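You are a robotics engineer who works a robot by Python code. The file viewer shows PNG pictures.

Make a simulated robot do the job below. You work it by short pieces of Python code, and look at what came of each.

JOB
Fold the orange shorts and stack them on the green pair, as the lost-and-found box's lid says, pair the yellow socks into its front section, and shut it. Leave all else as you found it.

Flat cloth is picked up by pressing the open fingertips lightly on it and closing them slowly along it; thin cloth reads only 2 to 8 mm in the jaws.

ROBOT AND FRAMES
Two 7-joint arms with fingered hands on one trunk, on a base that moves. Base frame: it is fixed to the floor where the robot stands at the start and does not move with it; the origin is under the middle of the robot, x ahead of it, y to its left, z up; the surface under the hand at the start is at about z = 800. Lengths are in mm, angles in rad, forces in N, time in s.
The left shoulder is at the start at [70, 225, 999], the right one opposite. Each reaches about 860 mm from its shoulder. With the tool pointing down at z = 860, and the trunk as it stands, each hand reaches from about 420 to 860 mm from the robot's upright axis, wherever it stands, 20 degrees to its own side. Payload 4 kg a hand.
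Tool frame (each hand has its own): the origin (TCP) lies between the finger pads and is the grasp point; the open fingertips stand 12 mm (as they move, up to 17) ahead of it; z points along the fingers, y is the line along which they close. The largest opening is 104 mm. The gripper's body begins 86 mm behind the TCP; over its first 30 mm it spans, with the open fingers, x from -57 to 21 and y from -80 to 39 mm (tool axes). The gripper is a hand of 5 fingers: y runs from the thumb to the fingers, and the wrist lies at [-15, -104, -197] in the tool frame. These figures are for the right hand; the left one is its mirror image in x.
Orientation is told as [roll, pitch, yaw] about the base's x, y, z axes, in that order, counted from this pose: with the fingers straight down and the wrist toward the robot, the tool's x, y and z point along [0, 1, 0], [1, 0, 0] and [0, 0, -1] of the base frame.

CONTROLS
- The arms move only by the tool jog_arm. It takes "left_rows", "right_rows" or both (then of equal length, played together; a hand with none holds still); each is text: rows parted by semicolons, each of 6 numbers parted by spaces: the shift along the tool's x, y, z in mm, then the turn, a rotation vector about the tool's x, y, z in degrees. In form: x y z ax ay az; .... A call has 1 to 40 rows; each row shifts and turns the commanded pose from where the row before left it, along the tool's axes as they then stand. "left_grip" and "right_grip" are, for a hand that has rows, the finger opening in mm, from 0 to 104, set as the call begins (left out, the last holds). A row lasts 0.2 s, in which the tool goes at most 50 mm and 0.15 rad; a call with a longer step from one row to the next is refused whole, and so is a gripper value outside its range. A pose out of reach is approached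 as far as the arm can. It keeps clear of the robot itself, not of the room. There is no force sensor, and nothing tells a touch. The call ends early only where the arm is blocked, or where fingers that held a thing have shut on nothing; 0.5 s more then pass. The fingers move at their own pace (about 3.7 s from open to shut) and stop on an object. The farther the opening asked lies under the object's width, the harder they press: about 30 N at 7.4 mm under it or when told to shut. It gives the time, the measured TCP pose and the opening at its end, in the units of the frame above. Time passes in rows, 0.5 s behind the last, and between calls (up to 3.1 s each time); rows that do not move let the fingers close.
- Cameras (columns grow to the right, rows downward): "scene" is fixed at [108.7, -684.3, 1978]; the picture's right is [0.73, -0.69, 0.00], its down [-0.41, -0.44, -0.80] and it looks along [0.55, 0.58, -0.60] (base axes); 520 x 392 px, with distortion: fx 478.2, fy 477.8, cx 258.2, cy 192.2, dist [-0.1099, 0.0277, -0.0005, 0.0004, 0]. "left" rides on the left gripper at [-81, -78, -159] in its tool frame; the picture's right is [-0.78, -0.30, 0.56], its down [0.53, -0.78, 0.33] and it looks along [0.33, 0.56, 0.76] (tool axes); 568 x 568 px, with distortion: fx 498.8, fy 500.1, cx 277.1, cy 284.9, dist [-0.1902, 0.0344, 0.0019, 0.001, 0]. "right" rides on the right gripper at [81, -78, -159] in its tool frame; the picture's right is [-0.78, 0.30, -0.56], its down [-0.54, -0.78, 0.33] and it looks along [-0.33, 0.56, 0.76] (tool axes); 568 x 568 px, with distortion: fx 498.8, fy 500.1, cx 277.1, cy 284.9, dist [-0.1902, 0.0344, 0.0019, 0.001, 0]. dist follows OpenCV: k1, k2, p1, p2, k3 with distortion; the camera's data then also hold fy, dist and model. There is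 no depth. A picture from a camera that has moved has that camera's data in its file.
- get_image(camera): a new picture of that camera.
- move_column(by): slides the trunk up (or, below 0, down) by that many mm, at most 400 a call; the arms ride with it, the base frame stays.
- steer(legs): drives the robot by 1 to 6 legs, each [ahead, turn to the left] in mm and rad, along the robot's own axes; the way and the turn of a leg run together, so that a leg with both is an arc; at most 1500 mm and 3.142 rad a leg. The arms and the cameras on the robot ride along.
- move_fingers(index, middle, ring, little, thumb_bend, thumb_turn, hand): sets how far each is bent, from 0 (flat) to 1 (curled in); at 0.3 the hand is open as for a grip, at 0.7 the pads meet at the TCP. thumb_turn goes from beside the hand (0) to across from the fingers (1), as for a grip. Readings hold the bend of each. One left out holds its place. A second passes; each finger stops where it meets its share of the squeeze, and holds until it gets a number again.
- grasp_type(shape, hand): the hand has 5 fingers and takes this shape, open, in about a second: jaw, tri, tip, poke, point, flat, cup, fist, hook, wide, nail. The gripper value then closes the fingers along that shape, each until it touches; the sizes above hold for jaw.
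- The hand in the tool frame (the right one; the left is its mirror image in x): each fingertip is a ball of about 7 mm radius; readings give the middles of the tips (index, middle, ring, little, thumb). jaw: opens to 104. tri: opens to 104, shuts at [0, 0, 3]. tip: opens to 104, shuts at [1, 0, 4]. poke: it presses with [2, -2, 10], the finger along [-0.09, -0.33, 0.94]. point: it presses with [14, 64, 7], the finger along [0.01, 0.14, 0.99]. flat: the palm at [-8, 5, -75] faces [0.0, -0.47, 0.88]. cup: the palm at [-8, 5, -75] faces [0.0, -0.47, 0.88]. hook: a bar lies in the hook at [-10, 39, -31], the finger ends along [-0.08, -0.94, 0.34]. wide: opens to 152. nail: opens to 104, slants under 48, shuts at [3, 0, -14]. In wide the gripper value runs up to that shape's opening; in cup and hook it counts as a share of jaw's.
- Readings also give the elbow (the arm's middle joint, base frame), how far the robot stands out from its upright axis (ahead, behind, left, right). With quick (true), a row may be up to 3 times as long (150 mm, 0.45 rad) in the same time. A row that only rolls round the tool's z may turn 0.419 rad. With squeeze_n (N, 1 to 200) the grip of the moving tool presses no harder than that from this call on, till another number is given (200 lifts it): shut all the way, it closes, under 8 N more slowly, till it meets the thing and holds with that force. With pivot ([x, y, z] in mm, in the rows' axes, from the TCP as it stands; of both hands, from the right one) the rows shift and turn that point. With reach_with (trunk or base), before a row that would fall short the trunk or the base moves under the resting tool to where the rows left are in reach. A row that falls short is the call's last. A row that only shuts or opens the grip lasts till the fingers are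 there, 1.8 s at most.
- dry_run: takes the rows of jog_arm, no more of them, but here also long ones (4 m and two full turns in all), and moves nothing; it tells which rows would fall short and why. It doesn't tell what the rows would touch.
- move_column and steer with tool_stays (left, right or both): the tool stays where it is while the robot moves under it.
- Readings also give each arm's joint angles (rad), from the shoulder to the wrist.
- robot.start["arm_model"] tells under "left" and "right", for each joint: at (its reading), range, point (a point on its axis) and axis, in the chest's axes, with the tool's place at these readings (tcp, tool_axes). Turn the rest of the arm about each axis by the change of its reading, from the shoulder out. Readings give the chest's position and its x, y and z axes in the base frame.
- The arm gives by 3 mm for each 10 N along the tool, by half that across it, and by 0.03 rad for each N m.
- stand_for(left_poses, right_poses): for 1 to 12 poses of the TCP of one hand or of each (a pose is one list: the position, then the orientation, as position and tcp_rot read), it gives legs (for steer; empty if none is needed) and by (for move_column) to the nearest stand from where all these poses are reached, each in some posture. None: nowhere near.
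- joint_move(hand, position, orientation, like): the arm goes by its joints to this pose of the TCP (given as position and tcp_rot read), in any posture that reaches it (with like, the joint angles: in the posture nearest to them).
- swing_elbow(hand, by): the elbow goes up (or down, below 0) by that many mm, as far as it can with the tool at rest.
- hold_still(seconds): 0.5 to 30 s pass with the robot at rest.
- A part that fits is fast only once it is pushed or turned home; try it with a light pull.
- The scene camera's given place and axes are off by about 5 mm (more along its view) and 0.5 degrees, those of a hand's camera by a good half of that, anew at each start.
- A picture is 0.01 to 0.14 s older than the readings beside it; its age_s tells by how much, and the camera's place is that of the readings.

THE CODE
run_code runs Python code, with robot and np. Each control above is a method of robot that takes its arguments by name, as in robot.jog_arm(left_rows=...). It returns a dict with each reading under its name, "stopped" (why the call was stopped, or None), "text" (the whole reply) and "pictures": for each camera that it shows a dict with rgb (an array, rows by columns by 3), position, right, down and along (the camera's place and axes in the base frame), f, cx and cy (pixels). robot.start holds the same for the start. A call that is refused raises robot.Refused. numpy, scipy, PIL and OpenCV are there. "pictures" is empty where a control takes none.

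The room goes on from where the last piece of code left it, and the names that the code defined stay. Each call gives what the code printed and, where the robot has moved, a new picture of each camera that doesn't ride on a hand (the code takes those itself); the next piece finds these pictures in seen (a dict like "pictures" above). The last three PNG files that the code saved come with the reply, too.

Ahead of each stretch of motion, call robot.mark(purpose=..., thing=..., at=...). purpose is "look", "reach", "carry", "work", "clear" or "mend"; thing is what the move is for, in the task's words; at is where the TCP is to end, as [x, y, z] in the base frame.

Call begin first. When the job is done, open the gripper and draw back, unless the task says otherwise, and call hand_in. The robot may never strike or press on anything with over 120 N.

Request:
begin()

```text
The code runs in /workdir/runs/start0.
time_s: 0.0
left_position: [473.0, 98.5, 1343.3]
left_tcp_rot: [0.0, 0.0, 0.0]
left_finger_gap: 103.7
left_shape: jaw
left_bend: [0.3, 0.3, 0.3, 0.3, 0.3, 0.97]
left_fingertips: [[-6.6, 57.8, 2.3], [11.4, 59.1, 3.8], [28.2, 60.1, 0.5], [43.1, 56.9, -18.9], [-0.9, -59.8, 2.1]]
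left_joint angles: [2.752, 0.047, -2.039, 0.522, 2.203, -1.834, 0.431]
left_elbow: [204.0, 223.0, 1301.0]
right_position: [557.7, -247.7, 1289.4]
right_tcp_rot: [0.0, 0.0, -0.002]
right_finger_gap: 103.7
right_shape: jaw
right_bend: [0.3, 0.3, 0.3, 0.3, 0.3, 0.97]
right_fingertips: [[6.5, 57.1, 2.6], [-11.0, 59.4, 4.2], [-28.4, 58.9, -0.2], [-43.3, 57.0, -18.9], [0.0, -59.0, 2.1]]
right_joint angles: [2.374, 0.344, -1.215, 0.621, -1.824, 1.927, -2.883]
right_elbow: [285.0, -318.0, 1231.0]
trunk travel left (down, up): [-494.0, 446.0]
robot x, y, heading: [-1.1, 0.2, 0.003]
stands out: [630.0, 270.0, 310.0, 390.0]
chest position: [0.2, -0.1, 998.5]
chest axes: [[1.0, 0.0, -0.0002], [0.0, 1.0, 0.0001], [0.0002, -0.0001, 1.0]]
at 0 s; pictures: scene
```

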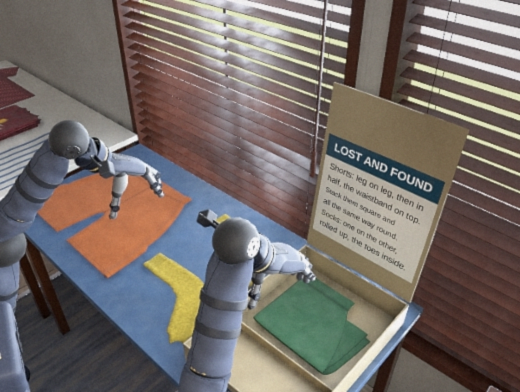

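```python
import numpy as np, cv2, os
from PIL import Image
print(robot.start.keys())
print(robot.start['arm_model'])
P={}
for c in ['scene','left','right']:
    r=robot.get_image(camera=c)
    p=r['pictures'][c]; P[c]=p
    print(c,{k:v for k,v in p.items() if k!='rgb'})
    im=Image.fromarray(p['rgb'])
    im.resize((im.width*(3 if c=='scene' else 2),im.height*(3 if c=='scene' else 2)),Image.LANCZOS).save(f'{c}0.png')
print(os.getcwd(),os.listdir('.'))
```

```text
dict_keys(['stopped', 'text', 'time_s', 'left_position', 'left_tcp_rot', 'left_finger_gap', 'left_shape', 'left_bend', 'left_fingertips', 'left_joint angles', 'left_elbow', 'right_position', 'right_tcp_rot', 'right_finger_gap', 'right_shape', 'right_bend', 'right_fingertips', 'right_joint angles', 'right_elbow', 'trunk travel left (down, up)', 'robot x, y, heading', 'stands out', 'chest position', 'chest axes', 'pictures', 'arm_model'])
{'left': {'at': [2.75291, 0.04695, -2.03785, 0.52116, 2.20348, -1.83486, 0.4311], 'range': [[-1.15192, 2.96706], [-0.40143, 2.56563], [-2.56563, 2.56563], [0.03491, 2.51327], [-2.86234, 2.86234], [-2.00713, 2.00713], [-3.00197, 3.00197]], 'point': [[69.8, 155.1, 0.1], [69.8, 225.1, 0.1], [107.3, 229.7, 91.6], [203.3, 222.7, 302.5], [253.5, 198.6, 387.0], [368.1, 113.6, 542.2], [401.2, 113.6, 498.3]], 'axis': [[0.0, -1.0, 0.0001], [-0.9255, 0.0, 0.3787], [-0.3783, -0.0469, -0.9245], [0.8184, 0.4497, -0.3578], [-0.5435, 0.4034, -0.7362], [-0.3333, -0.9086, -0.2518], [-0.6019, -0.0005, 0.7986]], 'slides': [False, False, False, False, False, False, False], 'tcp': [472.5, 98.7, 345.0], 'tool_axes': [[-0.0004, 1.0, 0.0003], [1.0, 0.0004, 0.0001], [0.0001, 0.0003, -1.0]]}, 'right': {'at': [2.37278, 0.34348, -1.21492, 0.62064, -1.82457, 1.92615, -2.88293], 'range': [[-1.15192, 2.96706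], [-0.40143, 2.56563], [-2.56563, 2.56563], [0.03491, 2.51327], [-2.86234, 2.86234], [-2.00713, 2.00713], [-3.00197, 3.00197]], 'point': [[69.8, -154.9, 0.1], [69.8, -224.9, 0.1], [134.6, -258.3, 67.1], [285.2, -318.4, 232.9], [344.4, -312.9, 314.8], [452.8, -262.5, 488.4], [485.9, -262.5, 444.4]], 'axis': [[0.0, -1.0, 0.0001], [0.7189, 0.0, -0.6951], [0.6545, -0.3367, 0.6769], [-0.7554, -0.328, 0.5673], [0.5144, 0.2394, 0.8234], [-0.2033, 0.9669, -0.1541], [0.6021, -0.0006, -0.7985]], 'slides': [False, False, False, False, False, False, False], 'tcp': [557.3, -247.6, 291.1], 'tool_axes': [[0.0009, 1.0, -0.0001], [1.0, -0.0009, 0.0003], [0.0003, -0.0001, -1.0]]}}
scene {'position': array([ 108.7, -684.3, 1978. ]), 'right': array([ 0.726 , -0.6877,  0.    ]), 'down': array([-0.415 , -0.4381, -0.7974]), 'along': array([ 0.5483,  0.5789, -0.6035]), 'f': 478.2, 'cx': 258.2, 'cy': 192.2, 'fy': 477.8, 'dist': array([-0.1099,  0.0277, -0.0005,  0.0004,  0.    ]), 'model': 'radial', 'age_s': 0.037}
left {'position': array([ 395.3,   18.1, 1502.4]), 'right': array([-0.2952, -0.7764, -0.5569]), 'down': array([-0.777 ,  0.5343, -0.3329]), 'along': array([ 0.556 ,  0.3345, -0.761 ]), 'f': 498.8, 'cx': 277.1, 'cy': 284.9, 'fy': 500.1, 'dist': array([-0.1902,  0.0344,  0.0019,  0.001 ,  0.    ]), 'model': 'radial', 'age_s': 0.034}
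right {'position': array([ 478.8, -166.7, 1449. ]), 'right': array([ 0.295 , -0.7761,  0.5574]), 'down': array([-0.7769, -0.5344, -0.3328]), 'along': array([ 0.5562, -0.3349, -0.7606]), 'f': 498.8, 'cx': 277.1, 'cy': 284.9, 'fy': 500.1, 'dist': array([-0.1902,  0.0344,  0.0019,  0.001 ,  0.    ]), 'model': 'radial', 'age_s': 0.041}
/workdir/runs/start0 ['now.json', '.link', 'left0.png', '.new', '.mark', '.shown', 'right0.png', 'scene0.png', 'printed.txt', 'pics']
at 0 s; pictures: scene0.png, left0.png, right0.png
```

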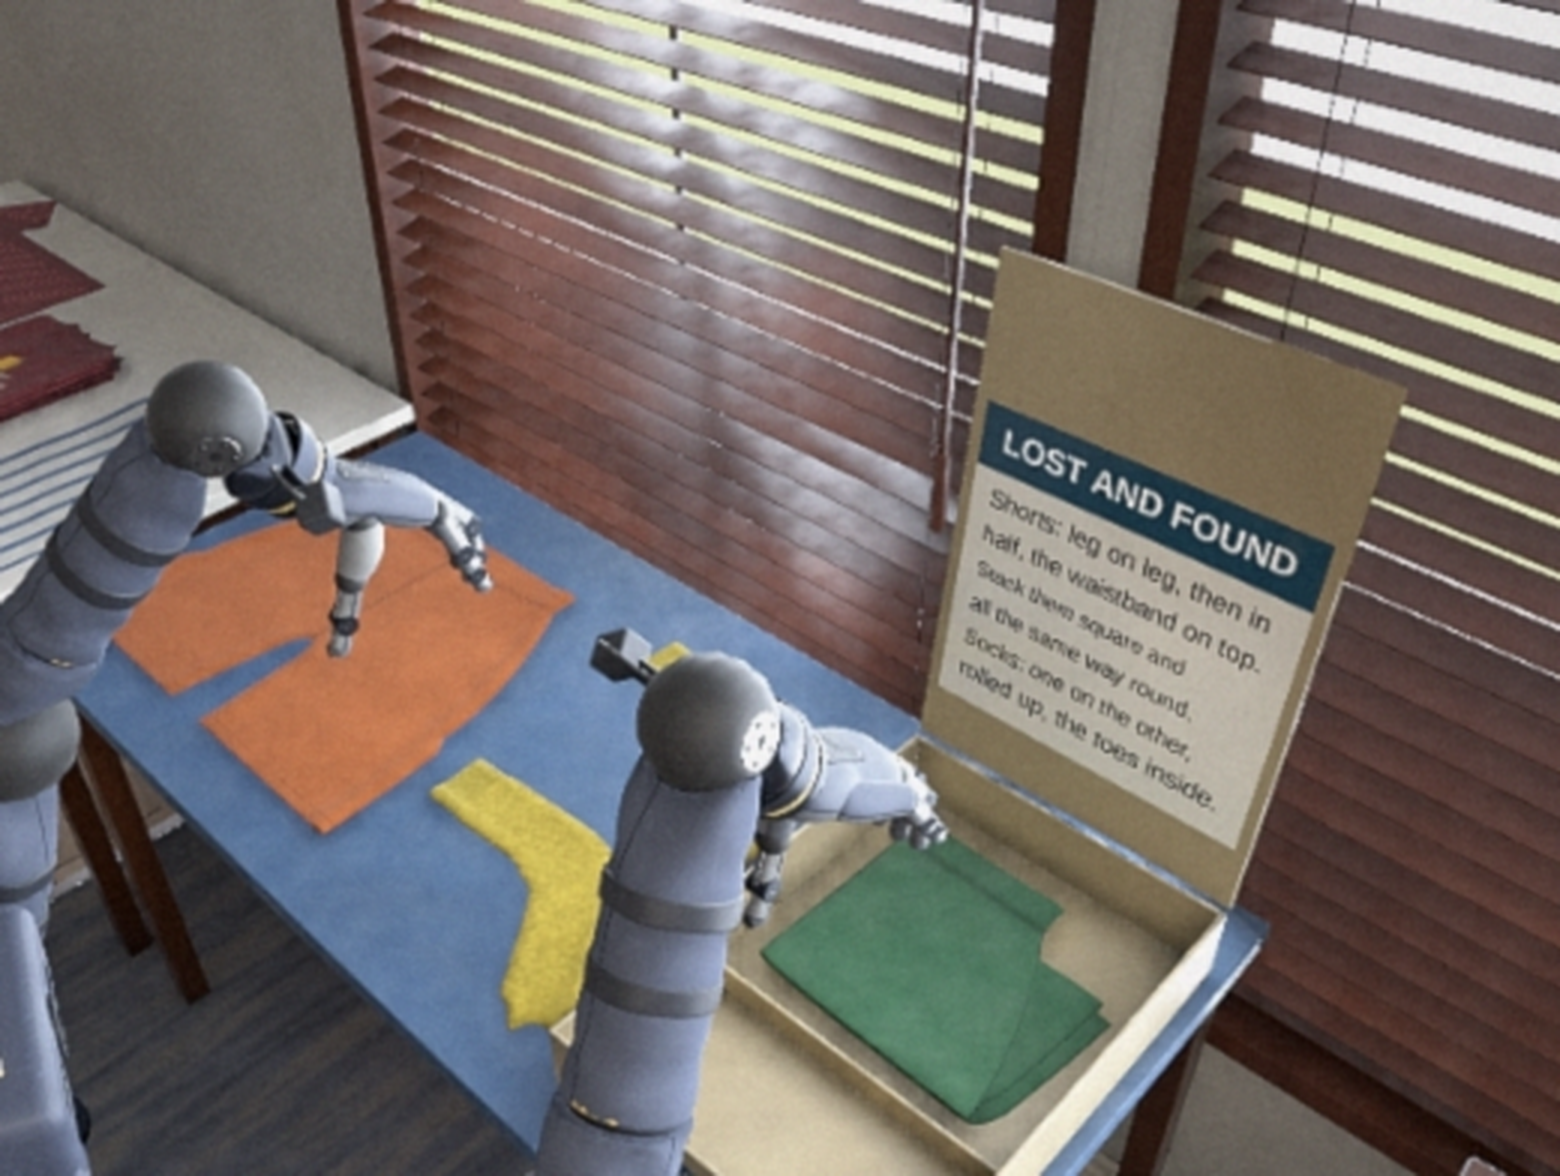

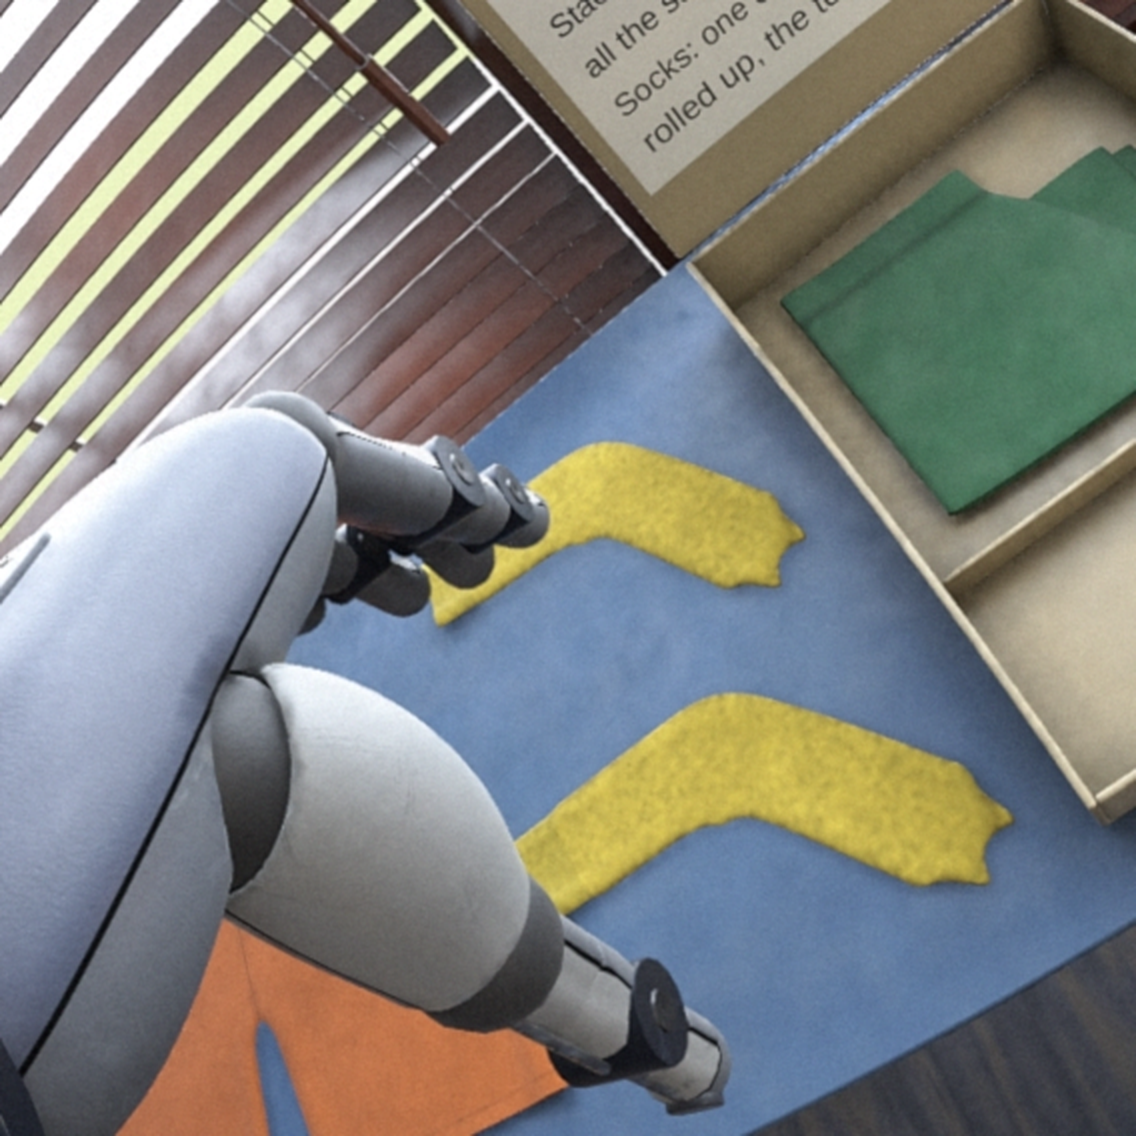

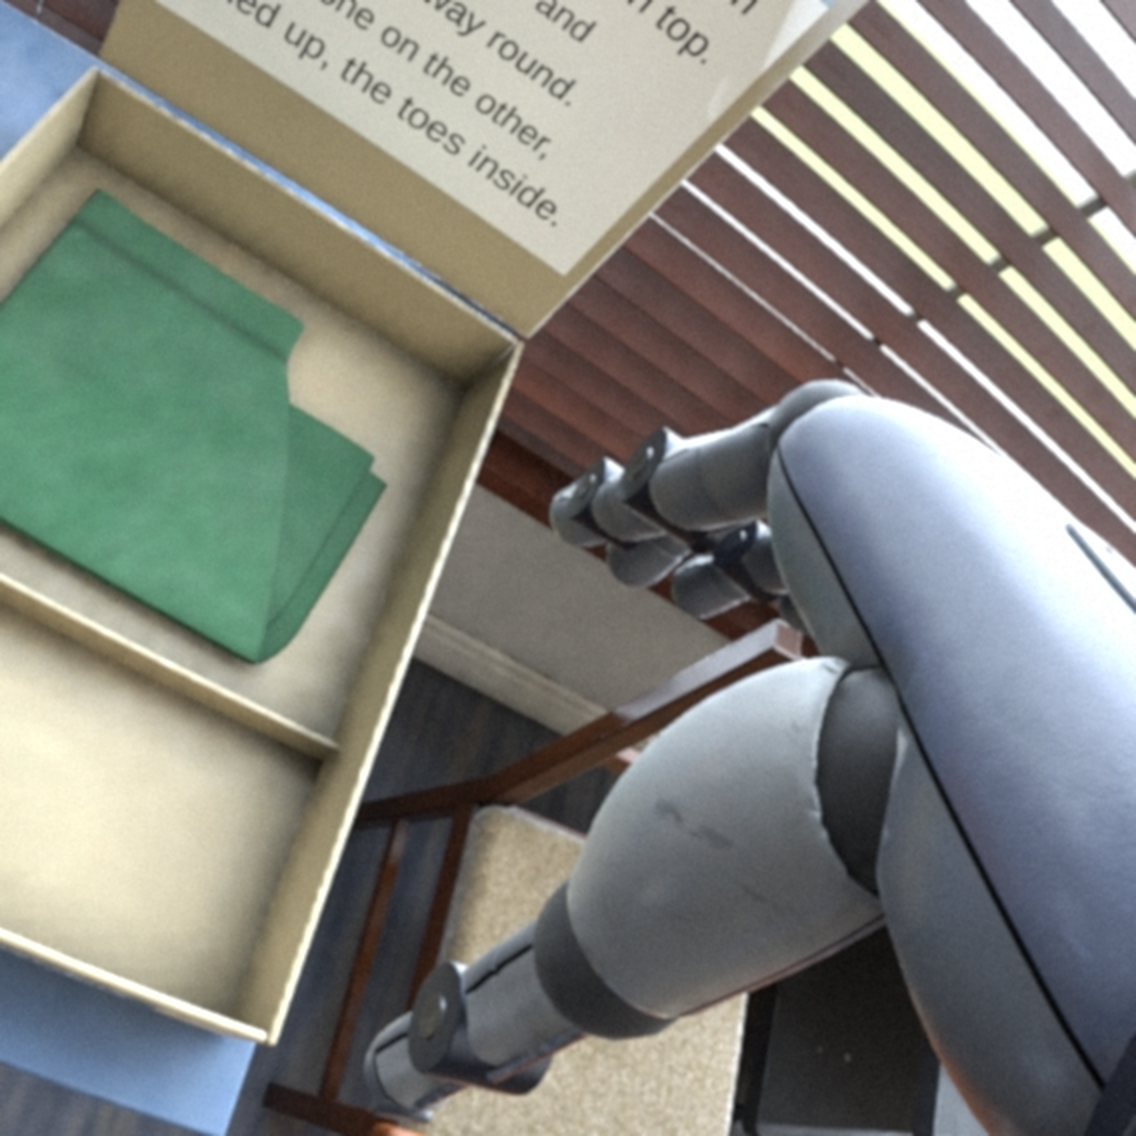

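```python
from PIL import ImageDraw
from scipy.spatial.transform import Rotation as Rot
def camR(p): 
    return np.array([p['right'],p['down'],p['along']])
def Kd(p):
    return np.array([[p['f'],0,p['cx']],[0,p.get('fy',p['f']),p['cy']],[0,0,1.]]), np.array(p['dist'],float)
def proj(p,X):
    X=np.atleast_2d(np.array(X,float))
    c=(X-p['position'])@camR(p).T
    K,d=Kd(p)
    x=c[:,0]/c[:,2]; y=c[:,1]/c[:,2]; r2=x*x+y*y
    rad=1+d[0]*r2+d[1]*r2*r2+d[4]*r2**3
    xd=x*rad+2*d[2]*x*y+d[3]*(r2+2*x*x); yd=y*rad+d[2]*(r2+2*y*y)+2*d[3]*x*y
    uv=np.stack([K[0,0]*xd+K[0,2],K[1,1]*yd+K[1,2]],1)
    uv[(c[:,2]<=1)|(r2>1.5)]=-1e4
    return uv
def ray(p,uv):
    K,d=Kd(p)
    n=cv2.undistortPointsIter(np.array(uv,float).reshape(-1,1,2),K,d,None,None,(3,100,1e-9)).reshape(-1,2)
    v=np.c_[n,np.ones(len(n))]@camR(p)
    return v/np.linalg.norm(v,axis=1,keepdims=True)
def back(p,uv,z=800):
    v=ray(p,uv); t=(z-p['position'][2])/v[:,2]
    return p['position']+v*t[:,None]
def tri(obs):
    A=np.zeros((3,3));b=np.zeros(3);L=[]
    for p,uv in obs:
        v=ray(p,[uv])[0]; M=np.eye(3)-np.outer(v,v); A+=M;b+=M@p['position'];L.append((M,p['position']))
    X=np.linalg.solve(A,b)
    return X.round(1),[round(float(np.linalg.norm(M@(X-o))),1) for M,o in L]
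def ortho(p,xr=(300,1000),yr=(-500,900),z=800,s=1.0,grid=50,name=None,marks=None):
    # image up = +x, image left = +y
    H=int((xr[1]-xr[0])*s);W=int((yr[1]-yr[0])*s)
    rr,cc=np.mgrid[0:H,0:W]
    X=np.stack([xr[1]-rr/s,yr[1]-cc/s,np.full(rr.shape,float(z))],-1).reshape(-1,3)
    uv=proj(p,X).reshape(H,W,2).astype(np.float32)
    im=cv2.remap(p['rgb'],uv[...,0],uv[...,1],cv2.INTER_CUBIC)
    im=Image.fromarray(im); d=ImageDraw.Draw(im,'RGBA')
    if grid:
        for x in range(int(np.ceil(xr[0]/grid))*grid,int(xr[1])+1,grid):
            r=(xr[1]-x)*s; d.line([(0,r),(W,r)],fill=(255,255,255,90 if x%100==0 else 40)); d.text((2,r),str(x),fill=(255,255,255,255))
        for y in range(int(np.ceil(yr[0]/grid))*grid,int(yr[1])+1,grid):
            c=(yr[1]-y)*s; d.line([(c,0),(c,H)],fill=(255,255,255,90 if y%100==0 else 40)); d.text((c+2,2),str(y),fill=(255,255,255,255))
    if marks is not None:
        for m in marks:
            c=(yr[1]-m[1])*s;r=(xr[1]-m[0])*s; d.ellipse([c-3,r-3,c+3,r+3],outline=(255,0,0,255))
    if name: im.save(name)
    return im
ortho(P['scene'],name='a.png',s=1.1)
ortho(P['left'],name='b.png',s=1.1)
ortho(P['right'],name='c.png',s=1.1)
```

```text
at 0 s; pictures: a.png, b.png, c.png
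```

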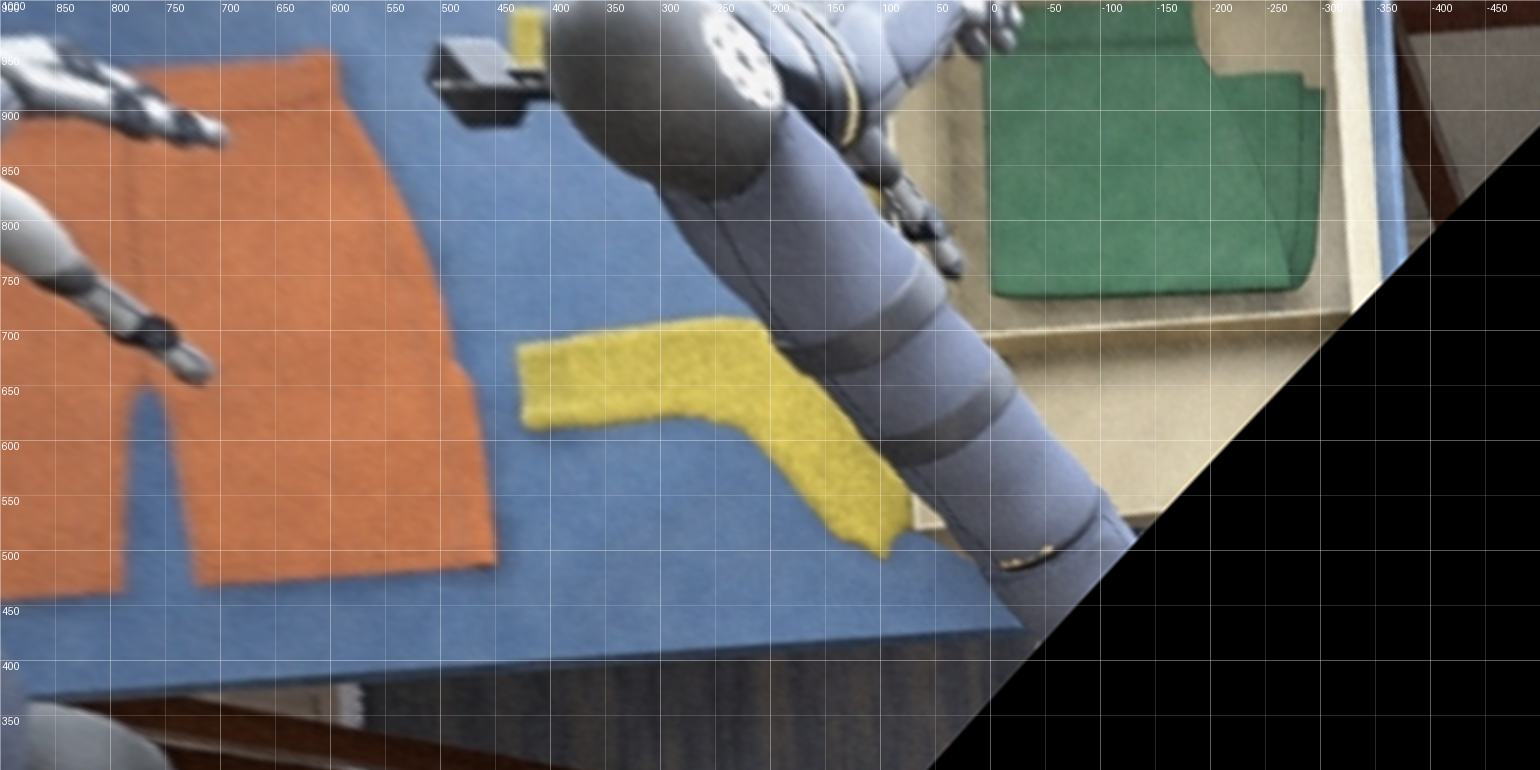

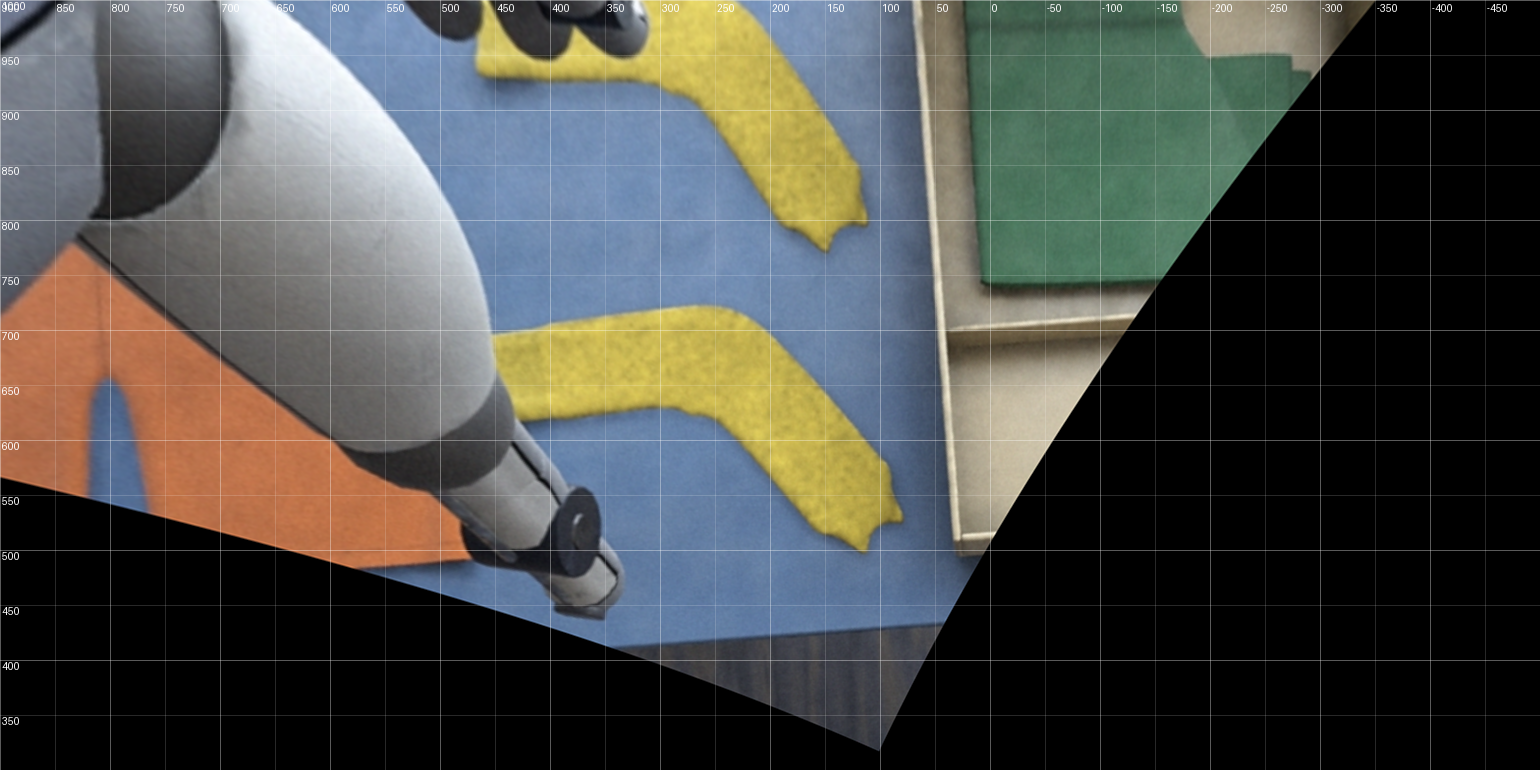

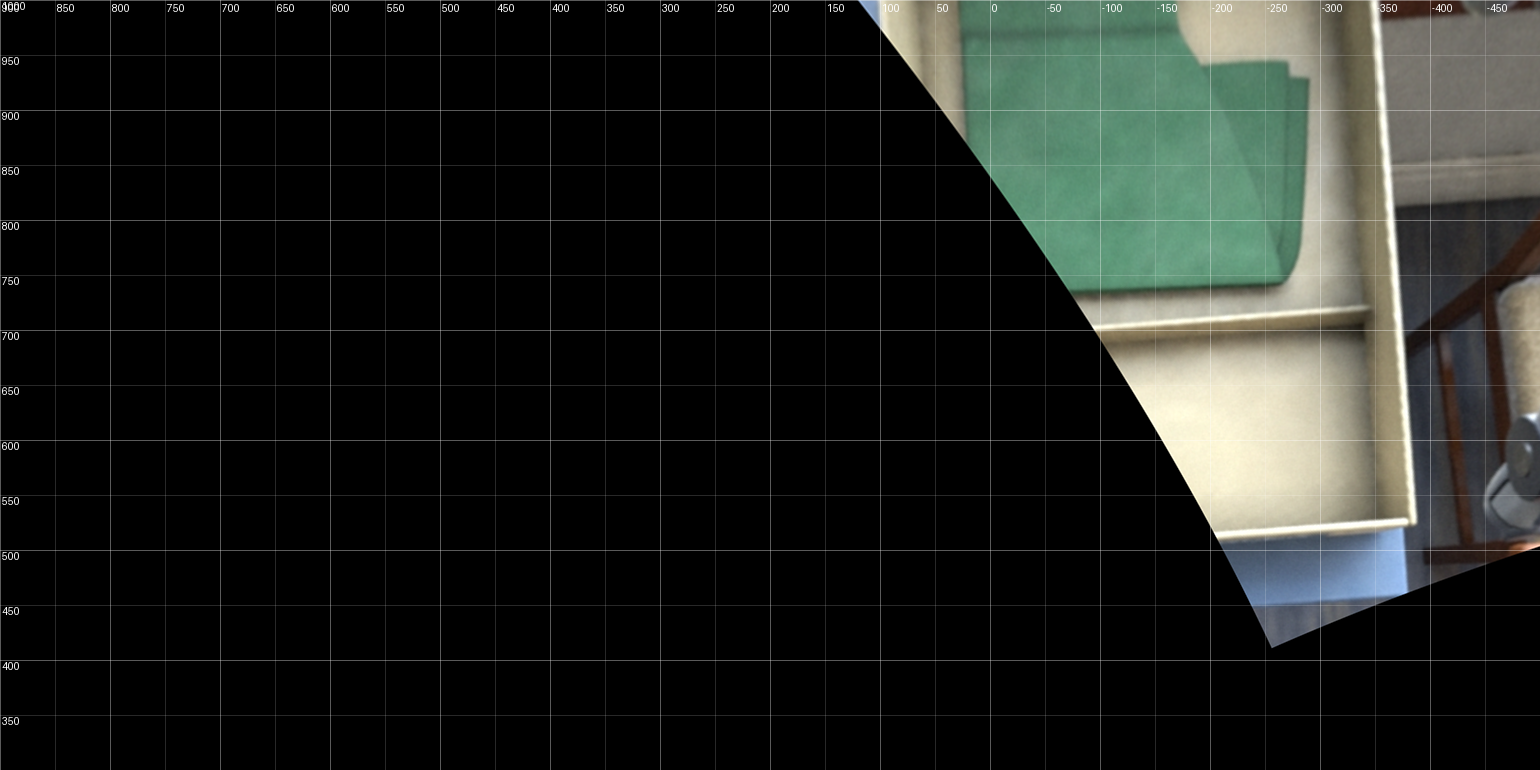

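```python
def S(u,v): return (P['scene'],((u-1)/3,(v-1)/3))
def Lc(u,v): return (P['left'],((u-.5)/2,(v-.5)/2))
def Rc(u,v): return (P['right'],((u-.5)/2,(v-.5)/2))
pts={'g_nl':[S(762,953),Lc(951,514)],
'g_fl':[Lc(781,300),Rc(99,190)],
'g_wr':[S(1063,912),Lc(958,169),Rc(304,325)],
'g_h1':[S(1103,1003),Lc(1101,148),Rc(373,459)],
'g_h2':[S(1111,1025),Lc(1131,145),Rc(386,485)],
'rim_fl':[S(917,738),Lc(687,264),Rc(97,68)],
'rim_fr':[S(1227,913),Rc(521,343)],
'crotch':[S(313,637),Lc(263,1020)],
'toe':[S(513,1029),Lc(988,883)],
'label_bl':[S(939,685),Lc(651,195)],
'label_br':[S(1234,851),Rc(565,275)],
'rim_nl':[S(552,1031),Lc(1095,803)],
}
for k,o in pts.items(): print(k,*tri(o))
def crop(p,box,sc,name):
    im=Image.fromarray(p['rgb']).crop(box); im=im.resize((im.width*sc,im.height*sc),Image.BICUBIC); im.save(name); return im
ortho(P['scene'],xr=(250,1250),yr=(-500,1300),name='a.png',s=0.85)
crop(P['scene'],(0,130,220,300),6,'b.png')
```

```text
g_nl [748.1   7.3 781.2] [4.0, 4.0]
g_fl [993.2  22.6 819.7] [2.5, 2.5]
g_wr [1020.8 -171.7  786.7] [10.9, 8.0, 5.7]
g_h1 [ 952.1 -275.4  785.3] [6.4, 6.1, 2.5]
g_h2 [ 939.  -296.   782.7] [7.0, 6.1, 3.3]
rim_fl [1047.2   71.7  862.6] [13.7, 8.3, 7.5]
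rim_fr [1078.4 -322.6  858.8] [6.1, 6.1]
crotch [715.6 954.9 653.5] [7.1, 7.1]
toe [504.6 119.  761.7] [1.7, 1.7]
label_bl [1061.2   56.2  937.9] [9.2, 9.2]
label_br [1082.2 -309.   940.6] [8.3, 8.3]
rim_nl [499.9  27.3 860. ] [0.5, 0.5]
at 0 s; pictures: a.png, b.png
```

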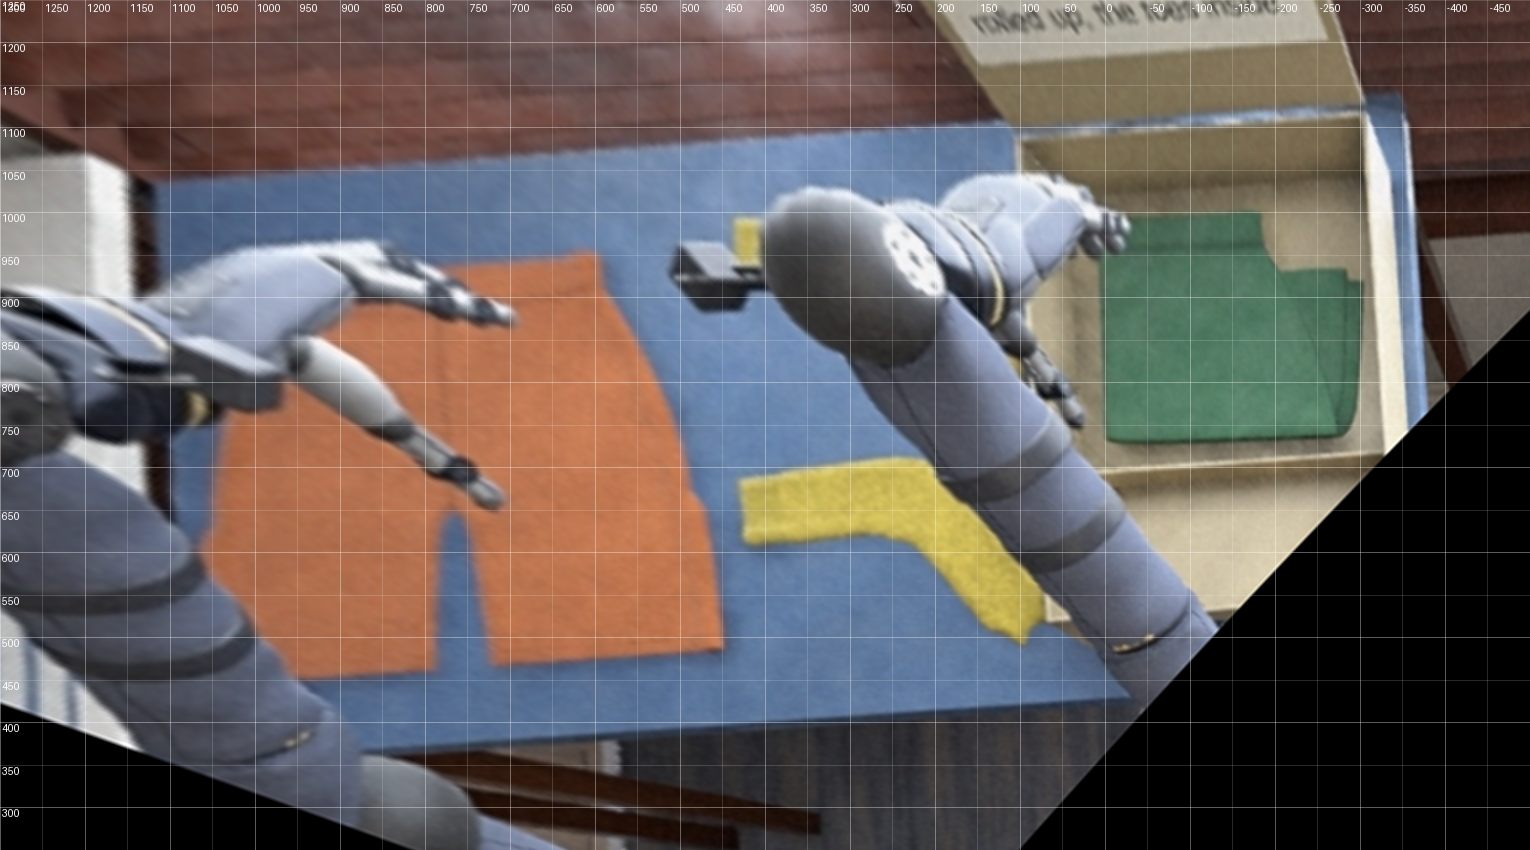

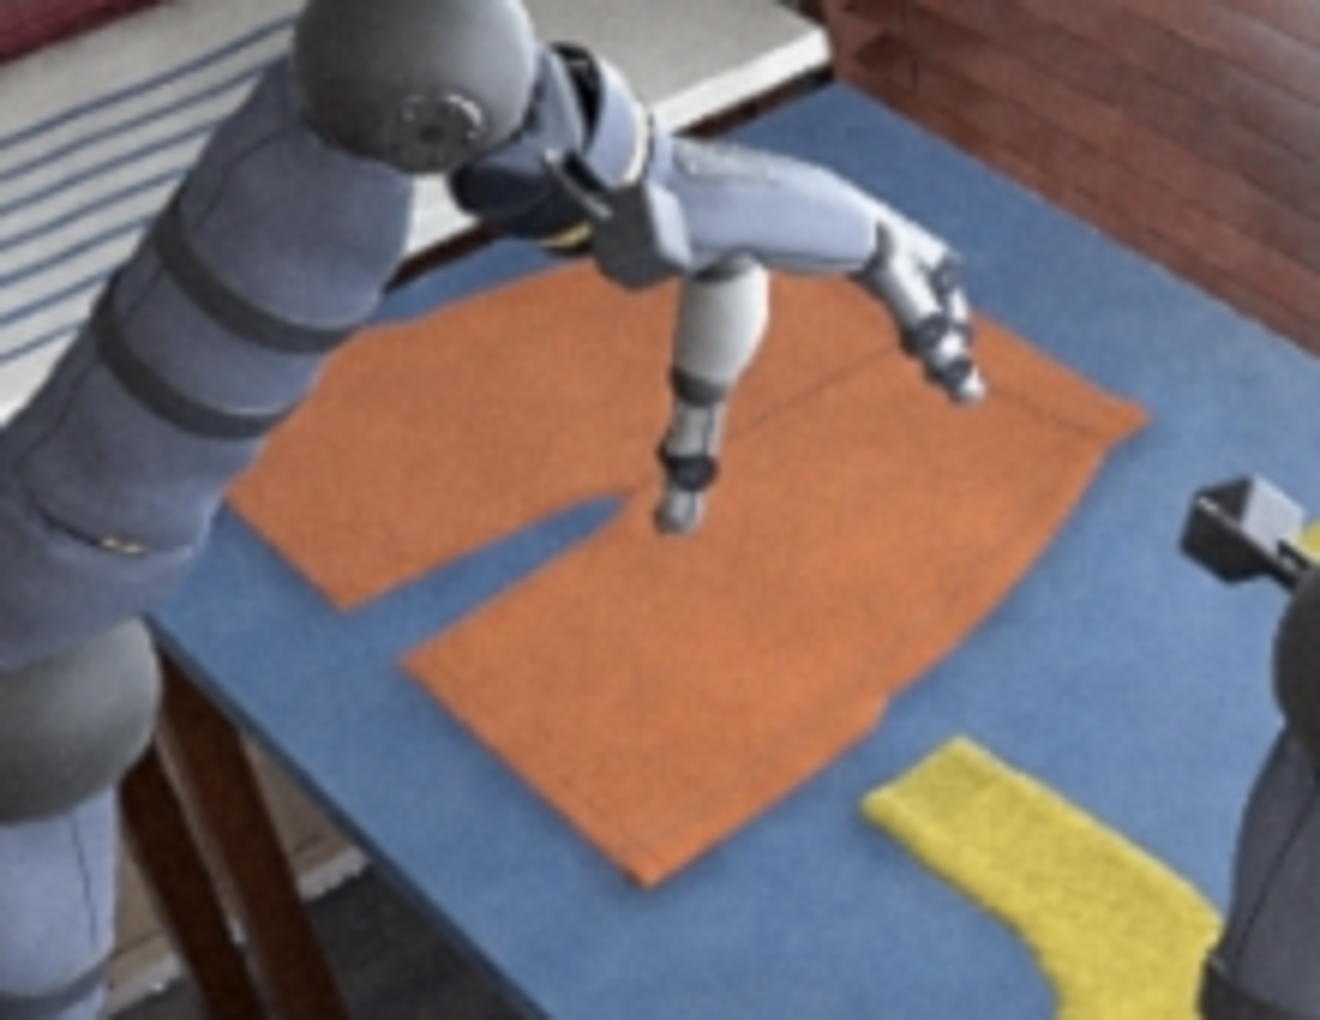

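```python
R0=np.array([[0,1,0],[1,0,0],[0,0,-1.]]).T
def Rtool(rpy): return Rot.from_euler('xyz',rpy).as_matrix()@R0
def rpy_of(R): return Rot.from_matrix(R@R0.T).as_euler('xyz')
st=robot.start
def tips(st,h): return np.array(st[h+'_position'])+np.array(st[h+'_fingertips'])@Rtool(st[h+'_tcp_rot']).T
def cropm(p,box,sc,name,X=None):
    im=Image.fromarray(p['rgb']).crop(box); im=im.resize((im.width*sc,im.height*sc),Image.BICUBIC)
    d=ImageDraw.Draw(im)
    if X is not None:
        for u,v in proj(p,X):
            u=(u+.5-box[0])*sc;v=(v+.5-box[1])*sc; d.ellipse([u-4,v-4,u+4,v+4],outline=(255,0,0))
    im.save(name); return im
cropm(P['scene'],(90,150,190,230),12,'a.png',tips(st,'left'))
cropm(P['scene'],(230,240,330,320),12,'b.png',tips(st,'right'))
cropm(P['left'],(120,150,420,568),3,'c.png',tips(st,'left'))
print(proj(P['scene'],tips(st,'left')),proj(P['scene'],tips(st,'right')))
```

```text
[[156.66856776 188.93996017]
 [152.79619486 185.7879319 ]
 [148.90565102 181.28536011]
 [142.9773422  172.16623267]
 [109.06406415 210.4685102 ]] [[289.67857735 265.83387103]
 [296.83685497 270.4484347 ]
 [303.28518262 273.72028149]
 [308.95199597 271.62463824]
 [248.95797093 298.43552339]]
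at 0 s; pictures: a.png, b.png, c.png
```

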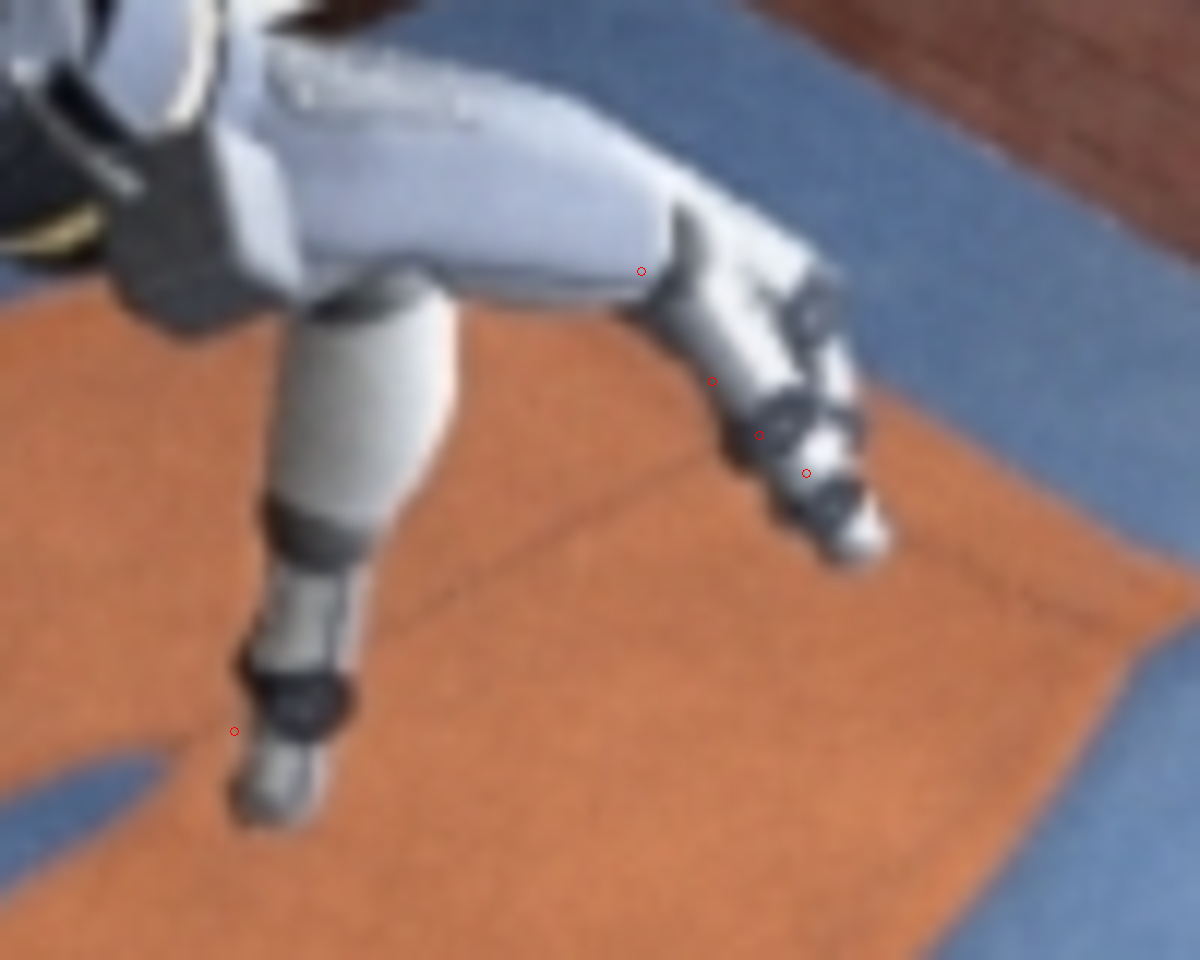

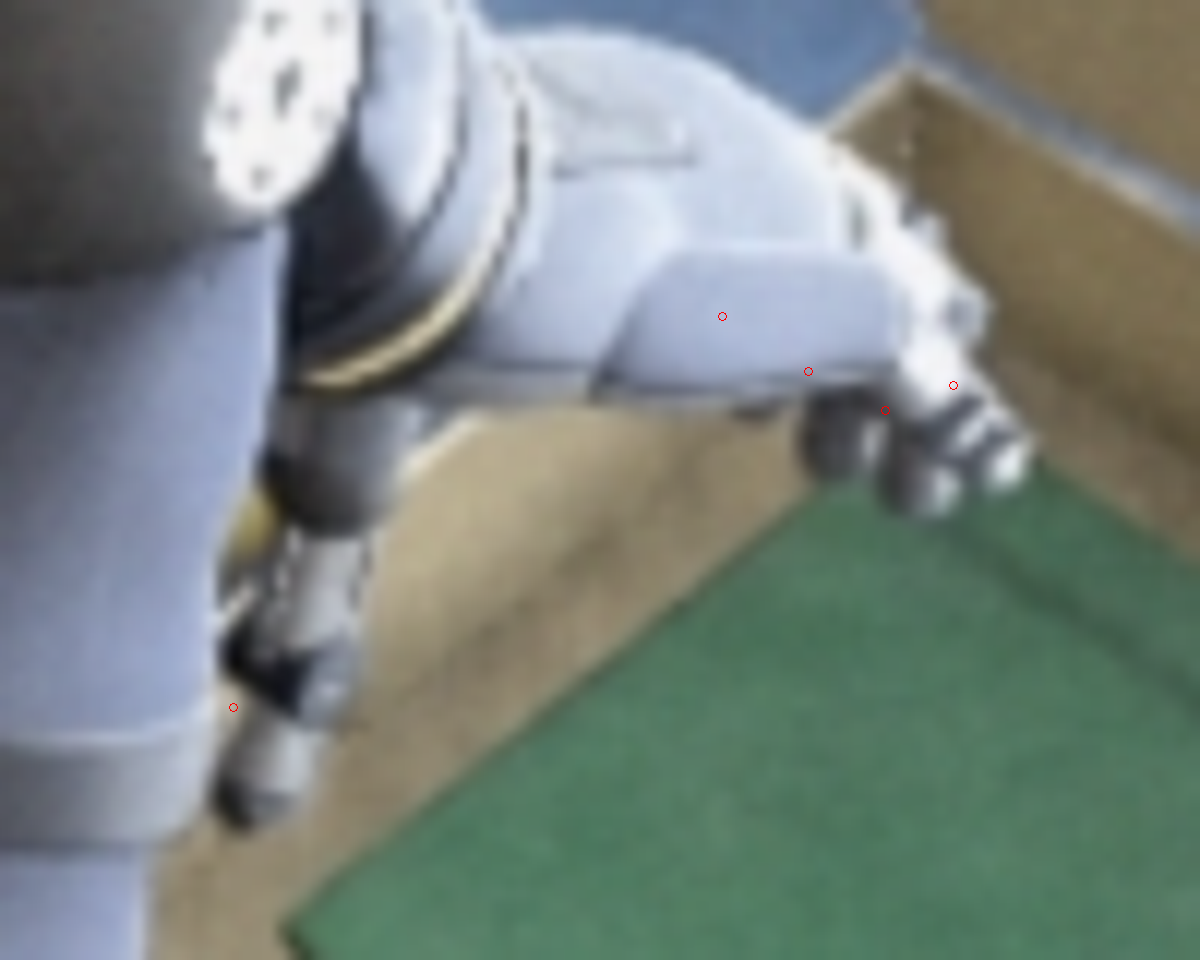

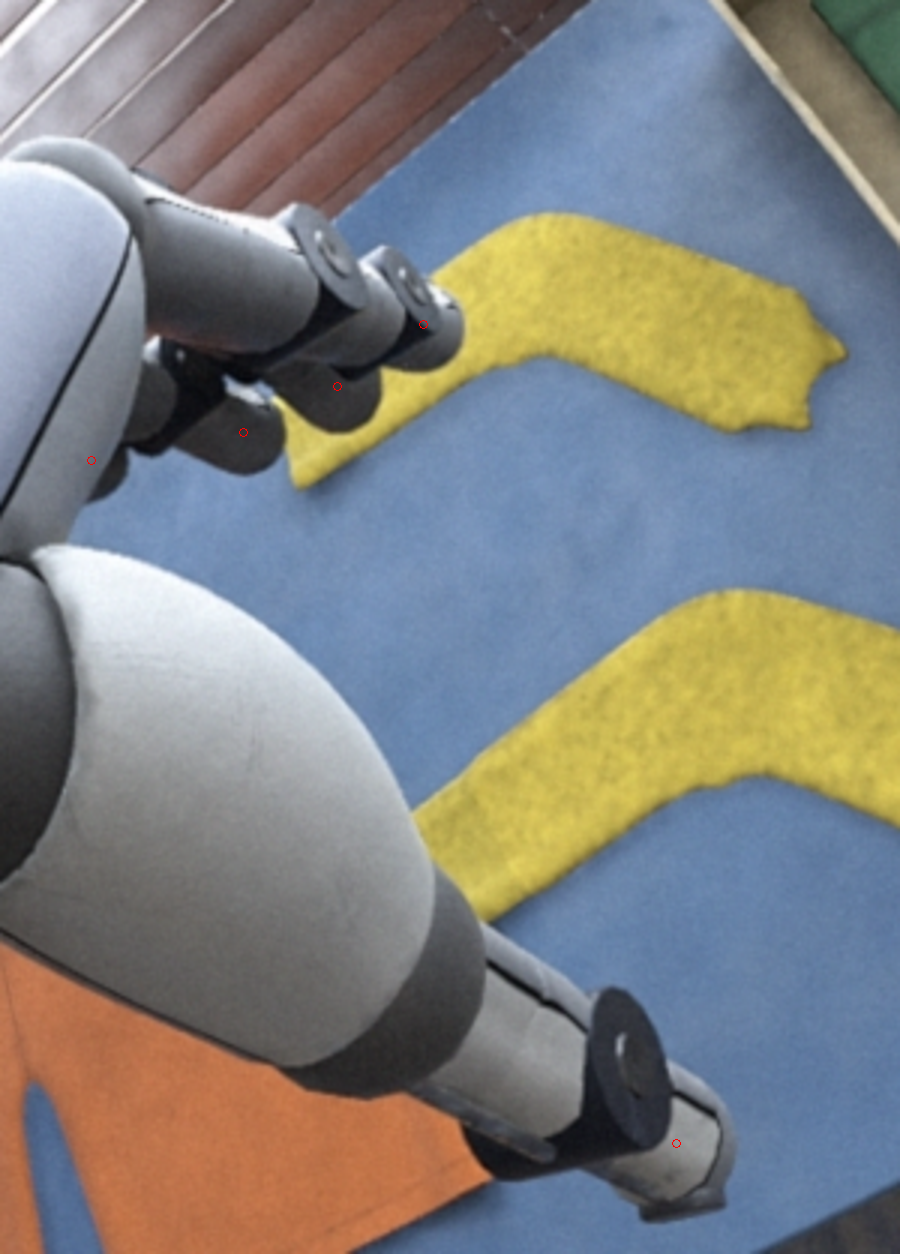

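```python
from scipy.optimize import least_squares
CORR={c:np.zeros(6) for c in ['scene','left','right']}
def fix(p,c,corr=None):
    k=(corr if corr is not None else CORR)[c]
    q=dict(p); R=camR(p)
    q['position']=p['position']+k[:3]@R
    R2=Rot.from_rotvec(k[3:]).as_matrix()@R
    q['right'],q['down'],q['along']=R2
    return q
def camname(p):
    return p['cam']
for c in P: P[c]['cam']=c
tl=tips(st,'left');tr=tips(st,'right')
known=[(P['scene'],tl[0],(160.5,193.5),0.7),(P['scene'],tl[4],(112.6,214.75),0.7),(P['scene'],tr[4],(251,304.9),0.7),(P['scene'],tr[2],(305.9,279.3),0.7),(P['scene'],tr[1],(299.7,276.2),0.7),(P['scene'],tr[3],(312.2,277.4),0.7)]
zprior={'crotch':(803,4),'toe':(804,4)}
def BA(pts,known,zprior,verbose=True):
    names=list(pts)
    X0=np.array([tri(pts[n])[0] for n in names])
    for i,n in enumerate(names):
        if n in zprior: X0[i]=back(pts[n][-1][0],[pts[n][-1][1]],zprior[n][0])[0]
    cams=['scene','left','right']
    def res(v):
        corr={c:v[6*i:6*i+6] for i,c in enumerate(cams)}
        X=v[18:].reshape(-1,3); r=[]
        for c in cams:
            s=1 if c=='scene' else .55
            r+=list(corr[c][:3]/(np.array([5,5,9])*s))+list(corr[c][3:]/(0.0087*s))
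        for i,n in enumerate(names):
            for p,uv in pts[n]:
                r+=list((proj(fix(p,p['cam'],corr),X[i])[0]-uv)/(0.6 if p['cam']=='scene' else 1.0))
            if n in zprior: r.append((X[i,2]-zprior[n][0])/zprior[n][1])
        for p,Xk,uv,s in known:
            r+=list((proj(fix(p,p['cam'],corr),Xk)[0]-uv)/s)
        return np.array(r)
    sol=least_squares(res,np.r_[np.zeros(18),X0.ravel()],x_scale='jac')
    corr={c:sol.x[6*i:6*i+6] for i,c in enumerate(cams)}
    X=sol.x[18:].reshape(-1,3)
    if verbose:
        print('cost',sol.cost,len(sol.fun))
        for c in cams: print(c,corr[c][:3].round(1),np.degrees(corr[c][3:]).round(2))
        for i,n in enumerate(names): print(n,X[i].round(1),[np.round(proj(fix(p,p['cam'],corr),X[i])[0]-uv,1).tolist() for p,uv in pts[n]])
    return corr,dict(zip(names,X))
CORR,XP=BA(pts,known,zprior)
F={c:fix(P[c],c) for c in P}
ortho(F['scene'],xr=(300,1200),yr=(-450,1250),name='a.png',s=0.9,z=803)
ortho(F['left'],xr=(300,1200),yr=(-450,1250),name='b.png',s=0.9,z=803)
```

```text
cost 8.958435200104836 88
scene [-1.  -2.4 -0.9] [-0.53  0.34  0.36]
left [ 1.9 -1.   0.7] [ 0.1  -0.13 -0.02]
right [ 0.2 -0.2  2.2] [-0.05 -0.07  0.05]
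g_nl [732.5   5.1 817.4] [[-0.0, 0.0], [-0.0, -0.1]]
g_fl [991.9  20.3 819.7] [[0.3, 0.3], [0.2, -0.4]]
g_wr [1001.3 -168.6  815.4] [[0.2, -0.5], [0.0, 0.5], [0.2, 0.6]]
g_h1 [ 936.  -269.1  812.2] [[-0.3, 0.5], [0.1, -0.4], [0.1, -0.7]]
g_h2 [ 923.7 -289.1  809.3] [[-0.2, 0.3], [-0.3, -0.2], [0.1, -0.1]]
rim_fl [1025.    66.4  890.3] [[0.4, -0.7], [0.6, 0.3], [-0.4, 0.3]]
rim_fr [1059.1 -315.5  888.1] [[-0.1, 0.2], [0.2, -0.3]]
crotch [653.2 791.2 803.4] [[0.3, 0.4], [-0.6, 0.3]]
toe [496.4 110.6 802.6] [[-0.7, 0.0], [0.1, -0.8]]
label_bl [1039.1   54.8  964.1] [[0.0, -0.0], [0.0, 0.0]]
label_br [1065.1 -302.2  965. ] [[0.1, -0.4], [-0.2, 0.5]]
rim_nl [494.   24.3 890.9] [[0.1, -0.0], [0.0, 0.1]]
at 0 s; pictures: a.png, b.png
```

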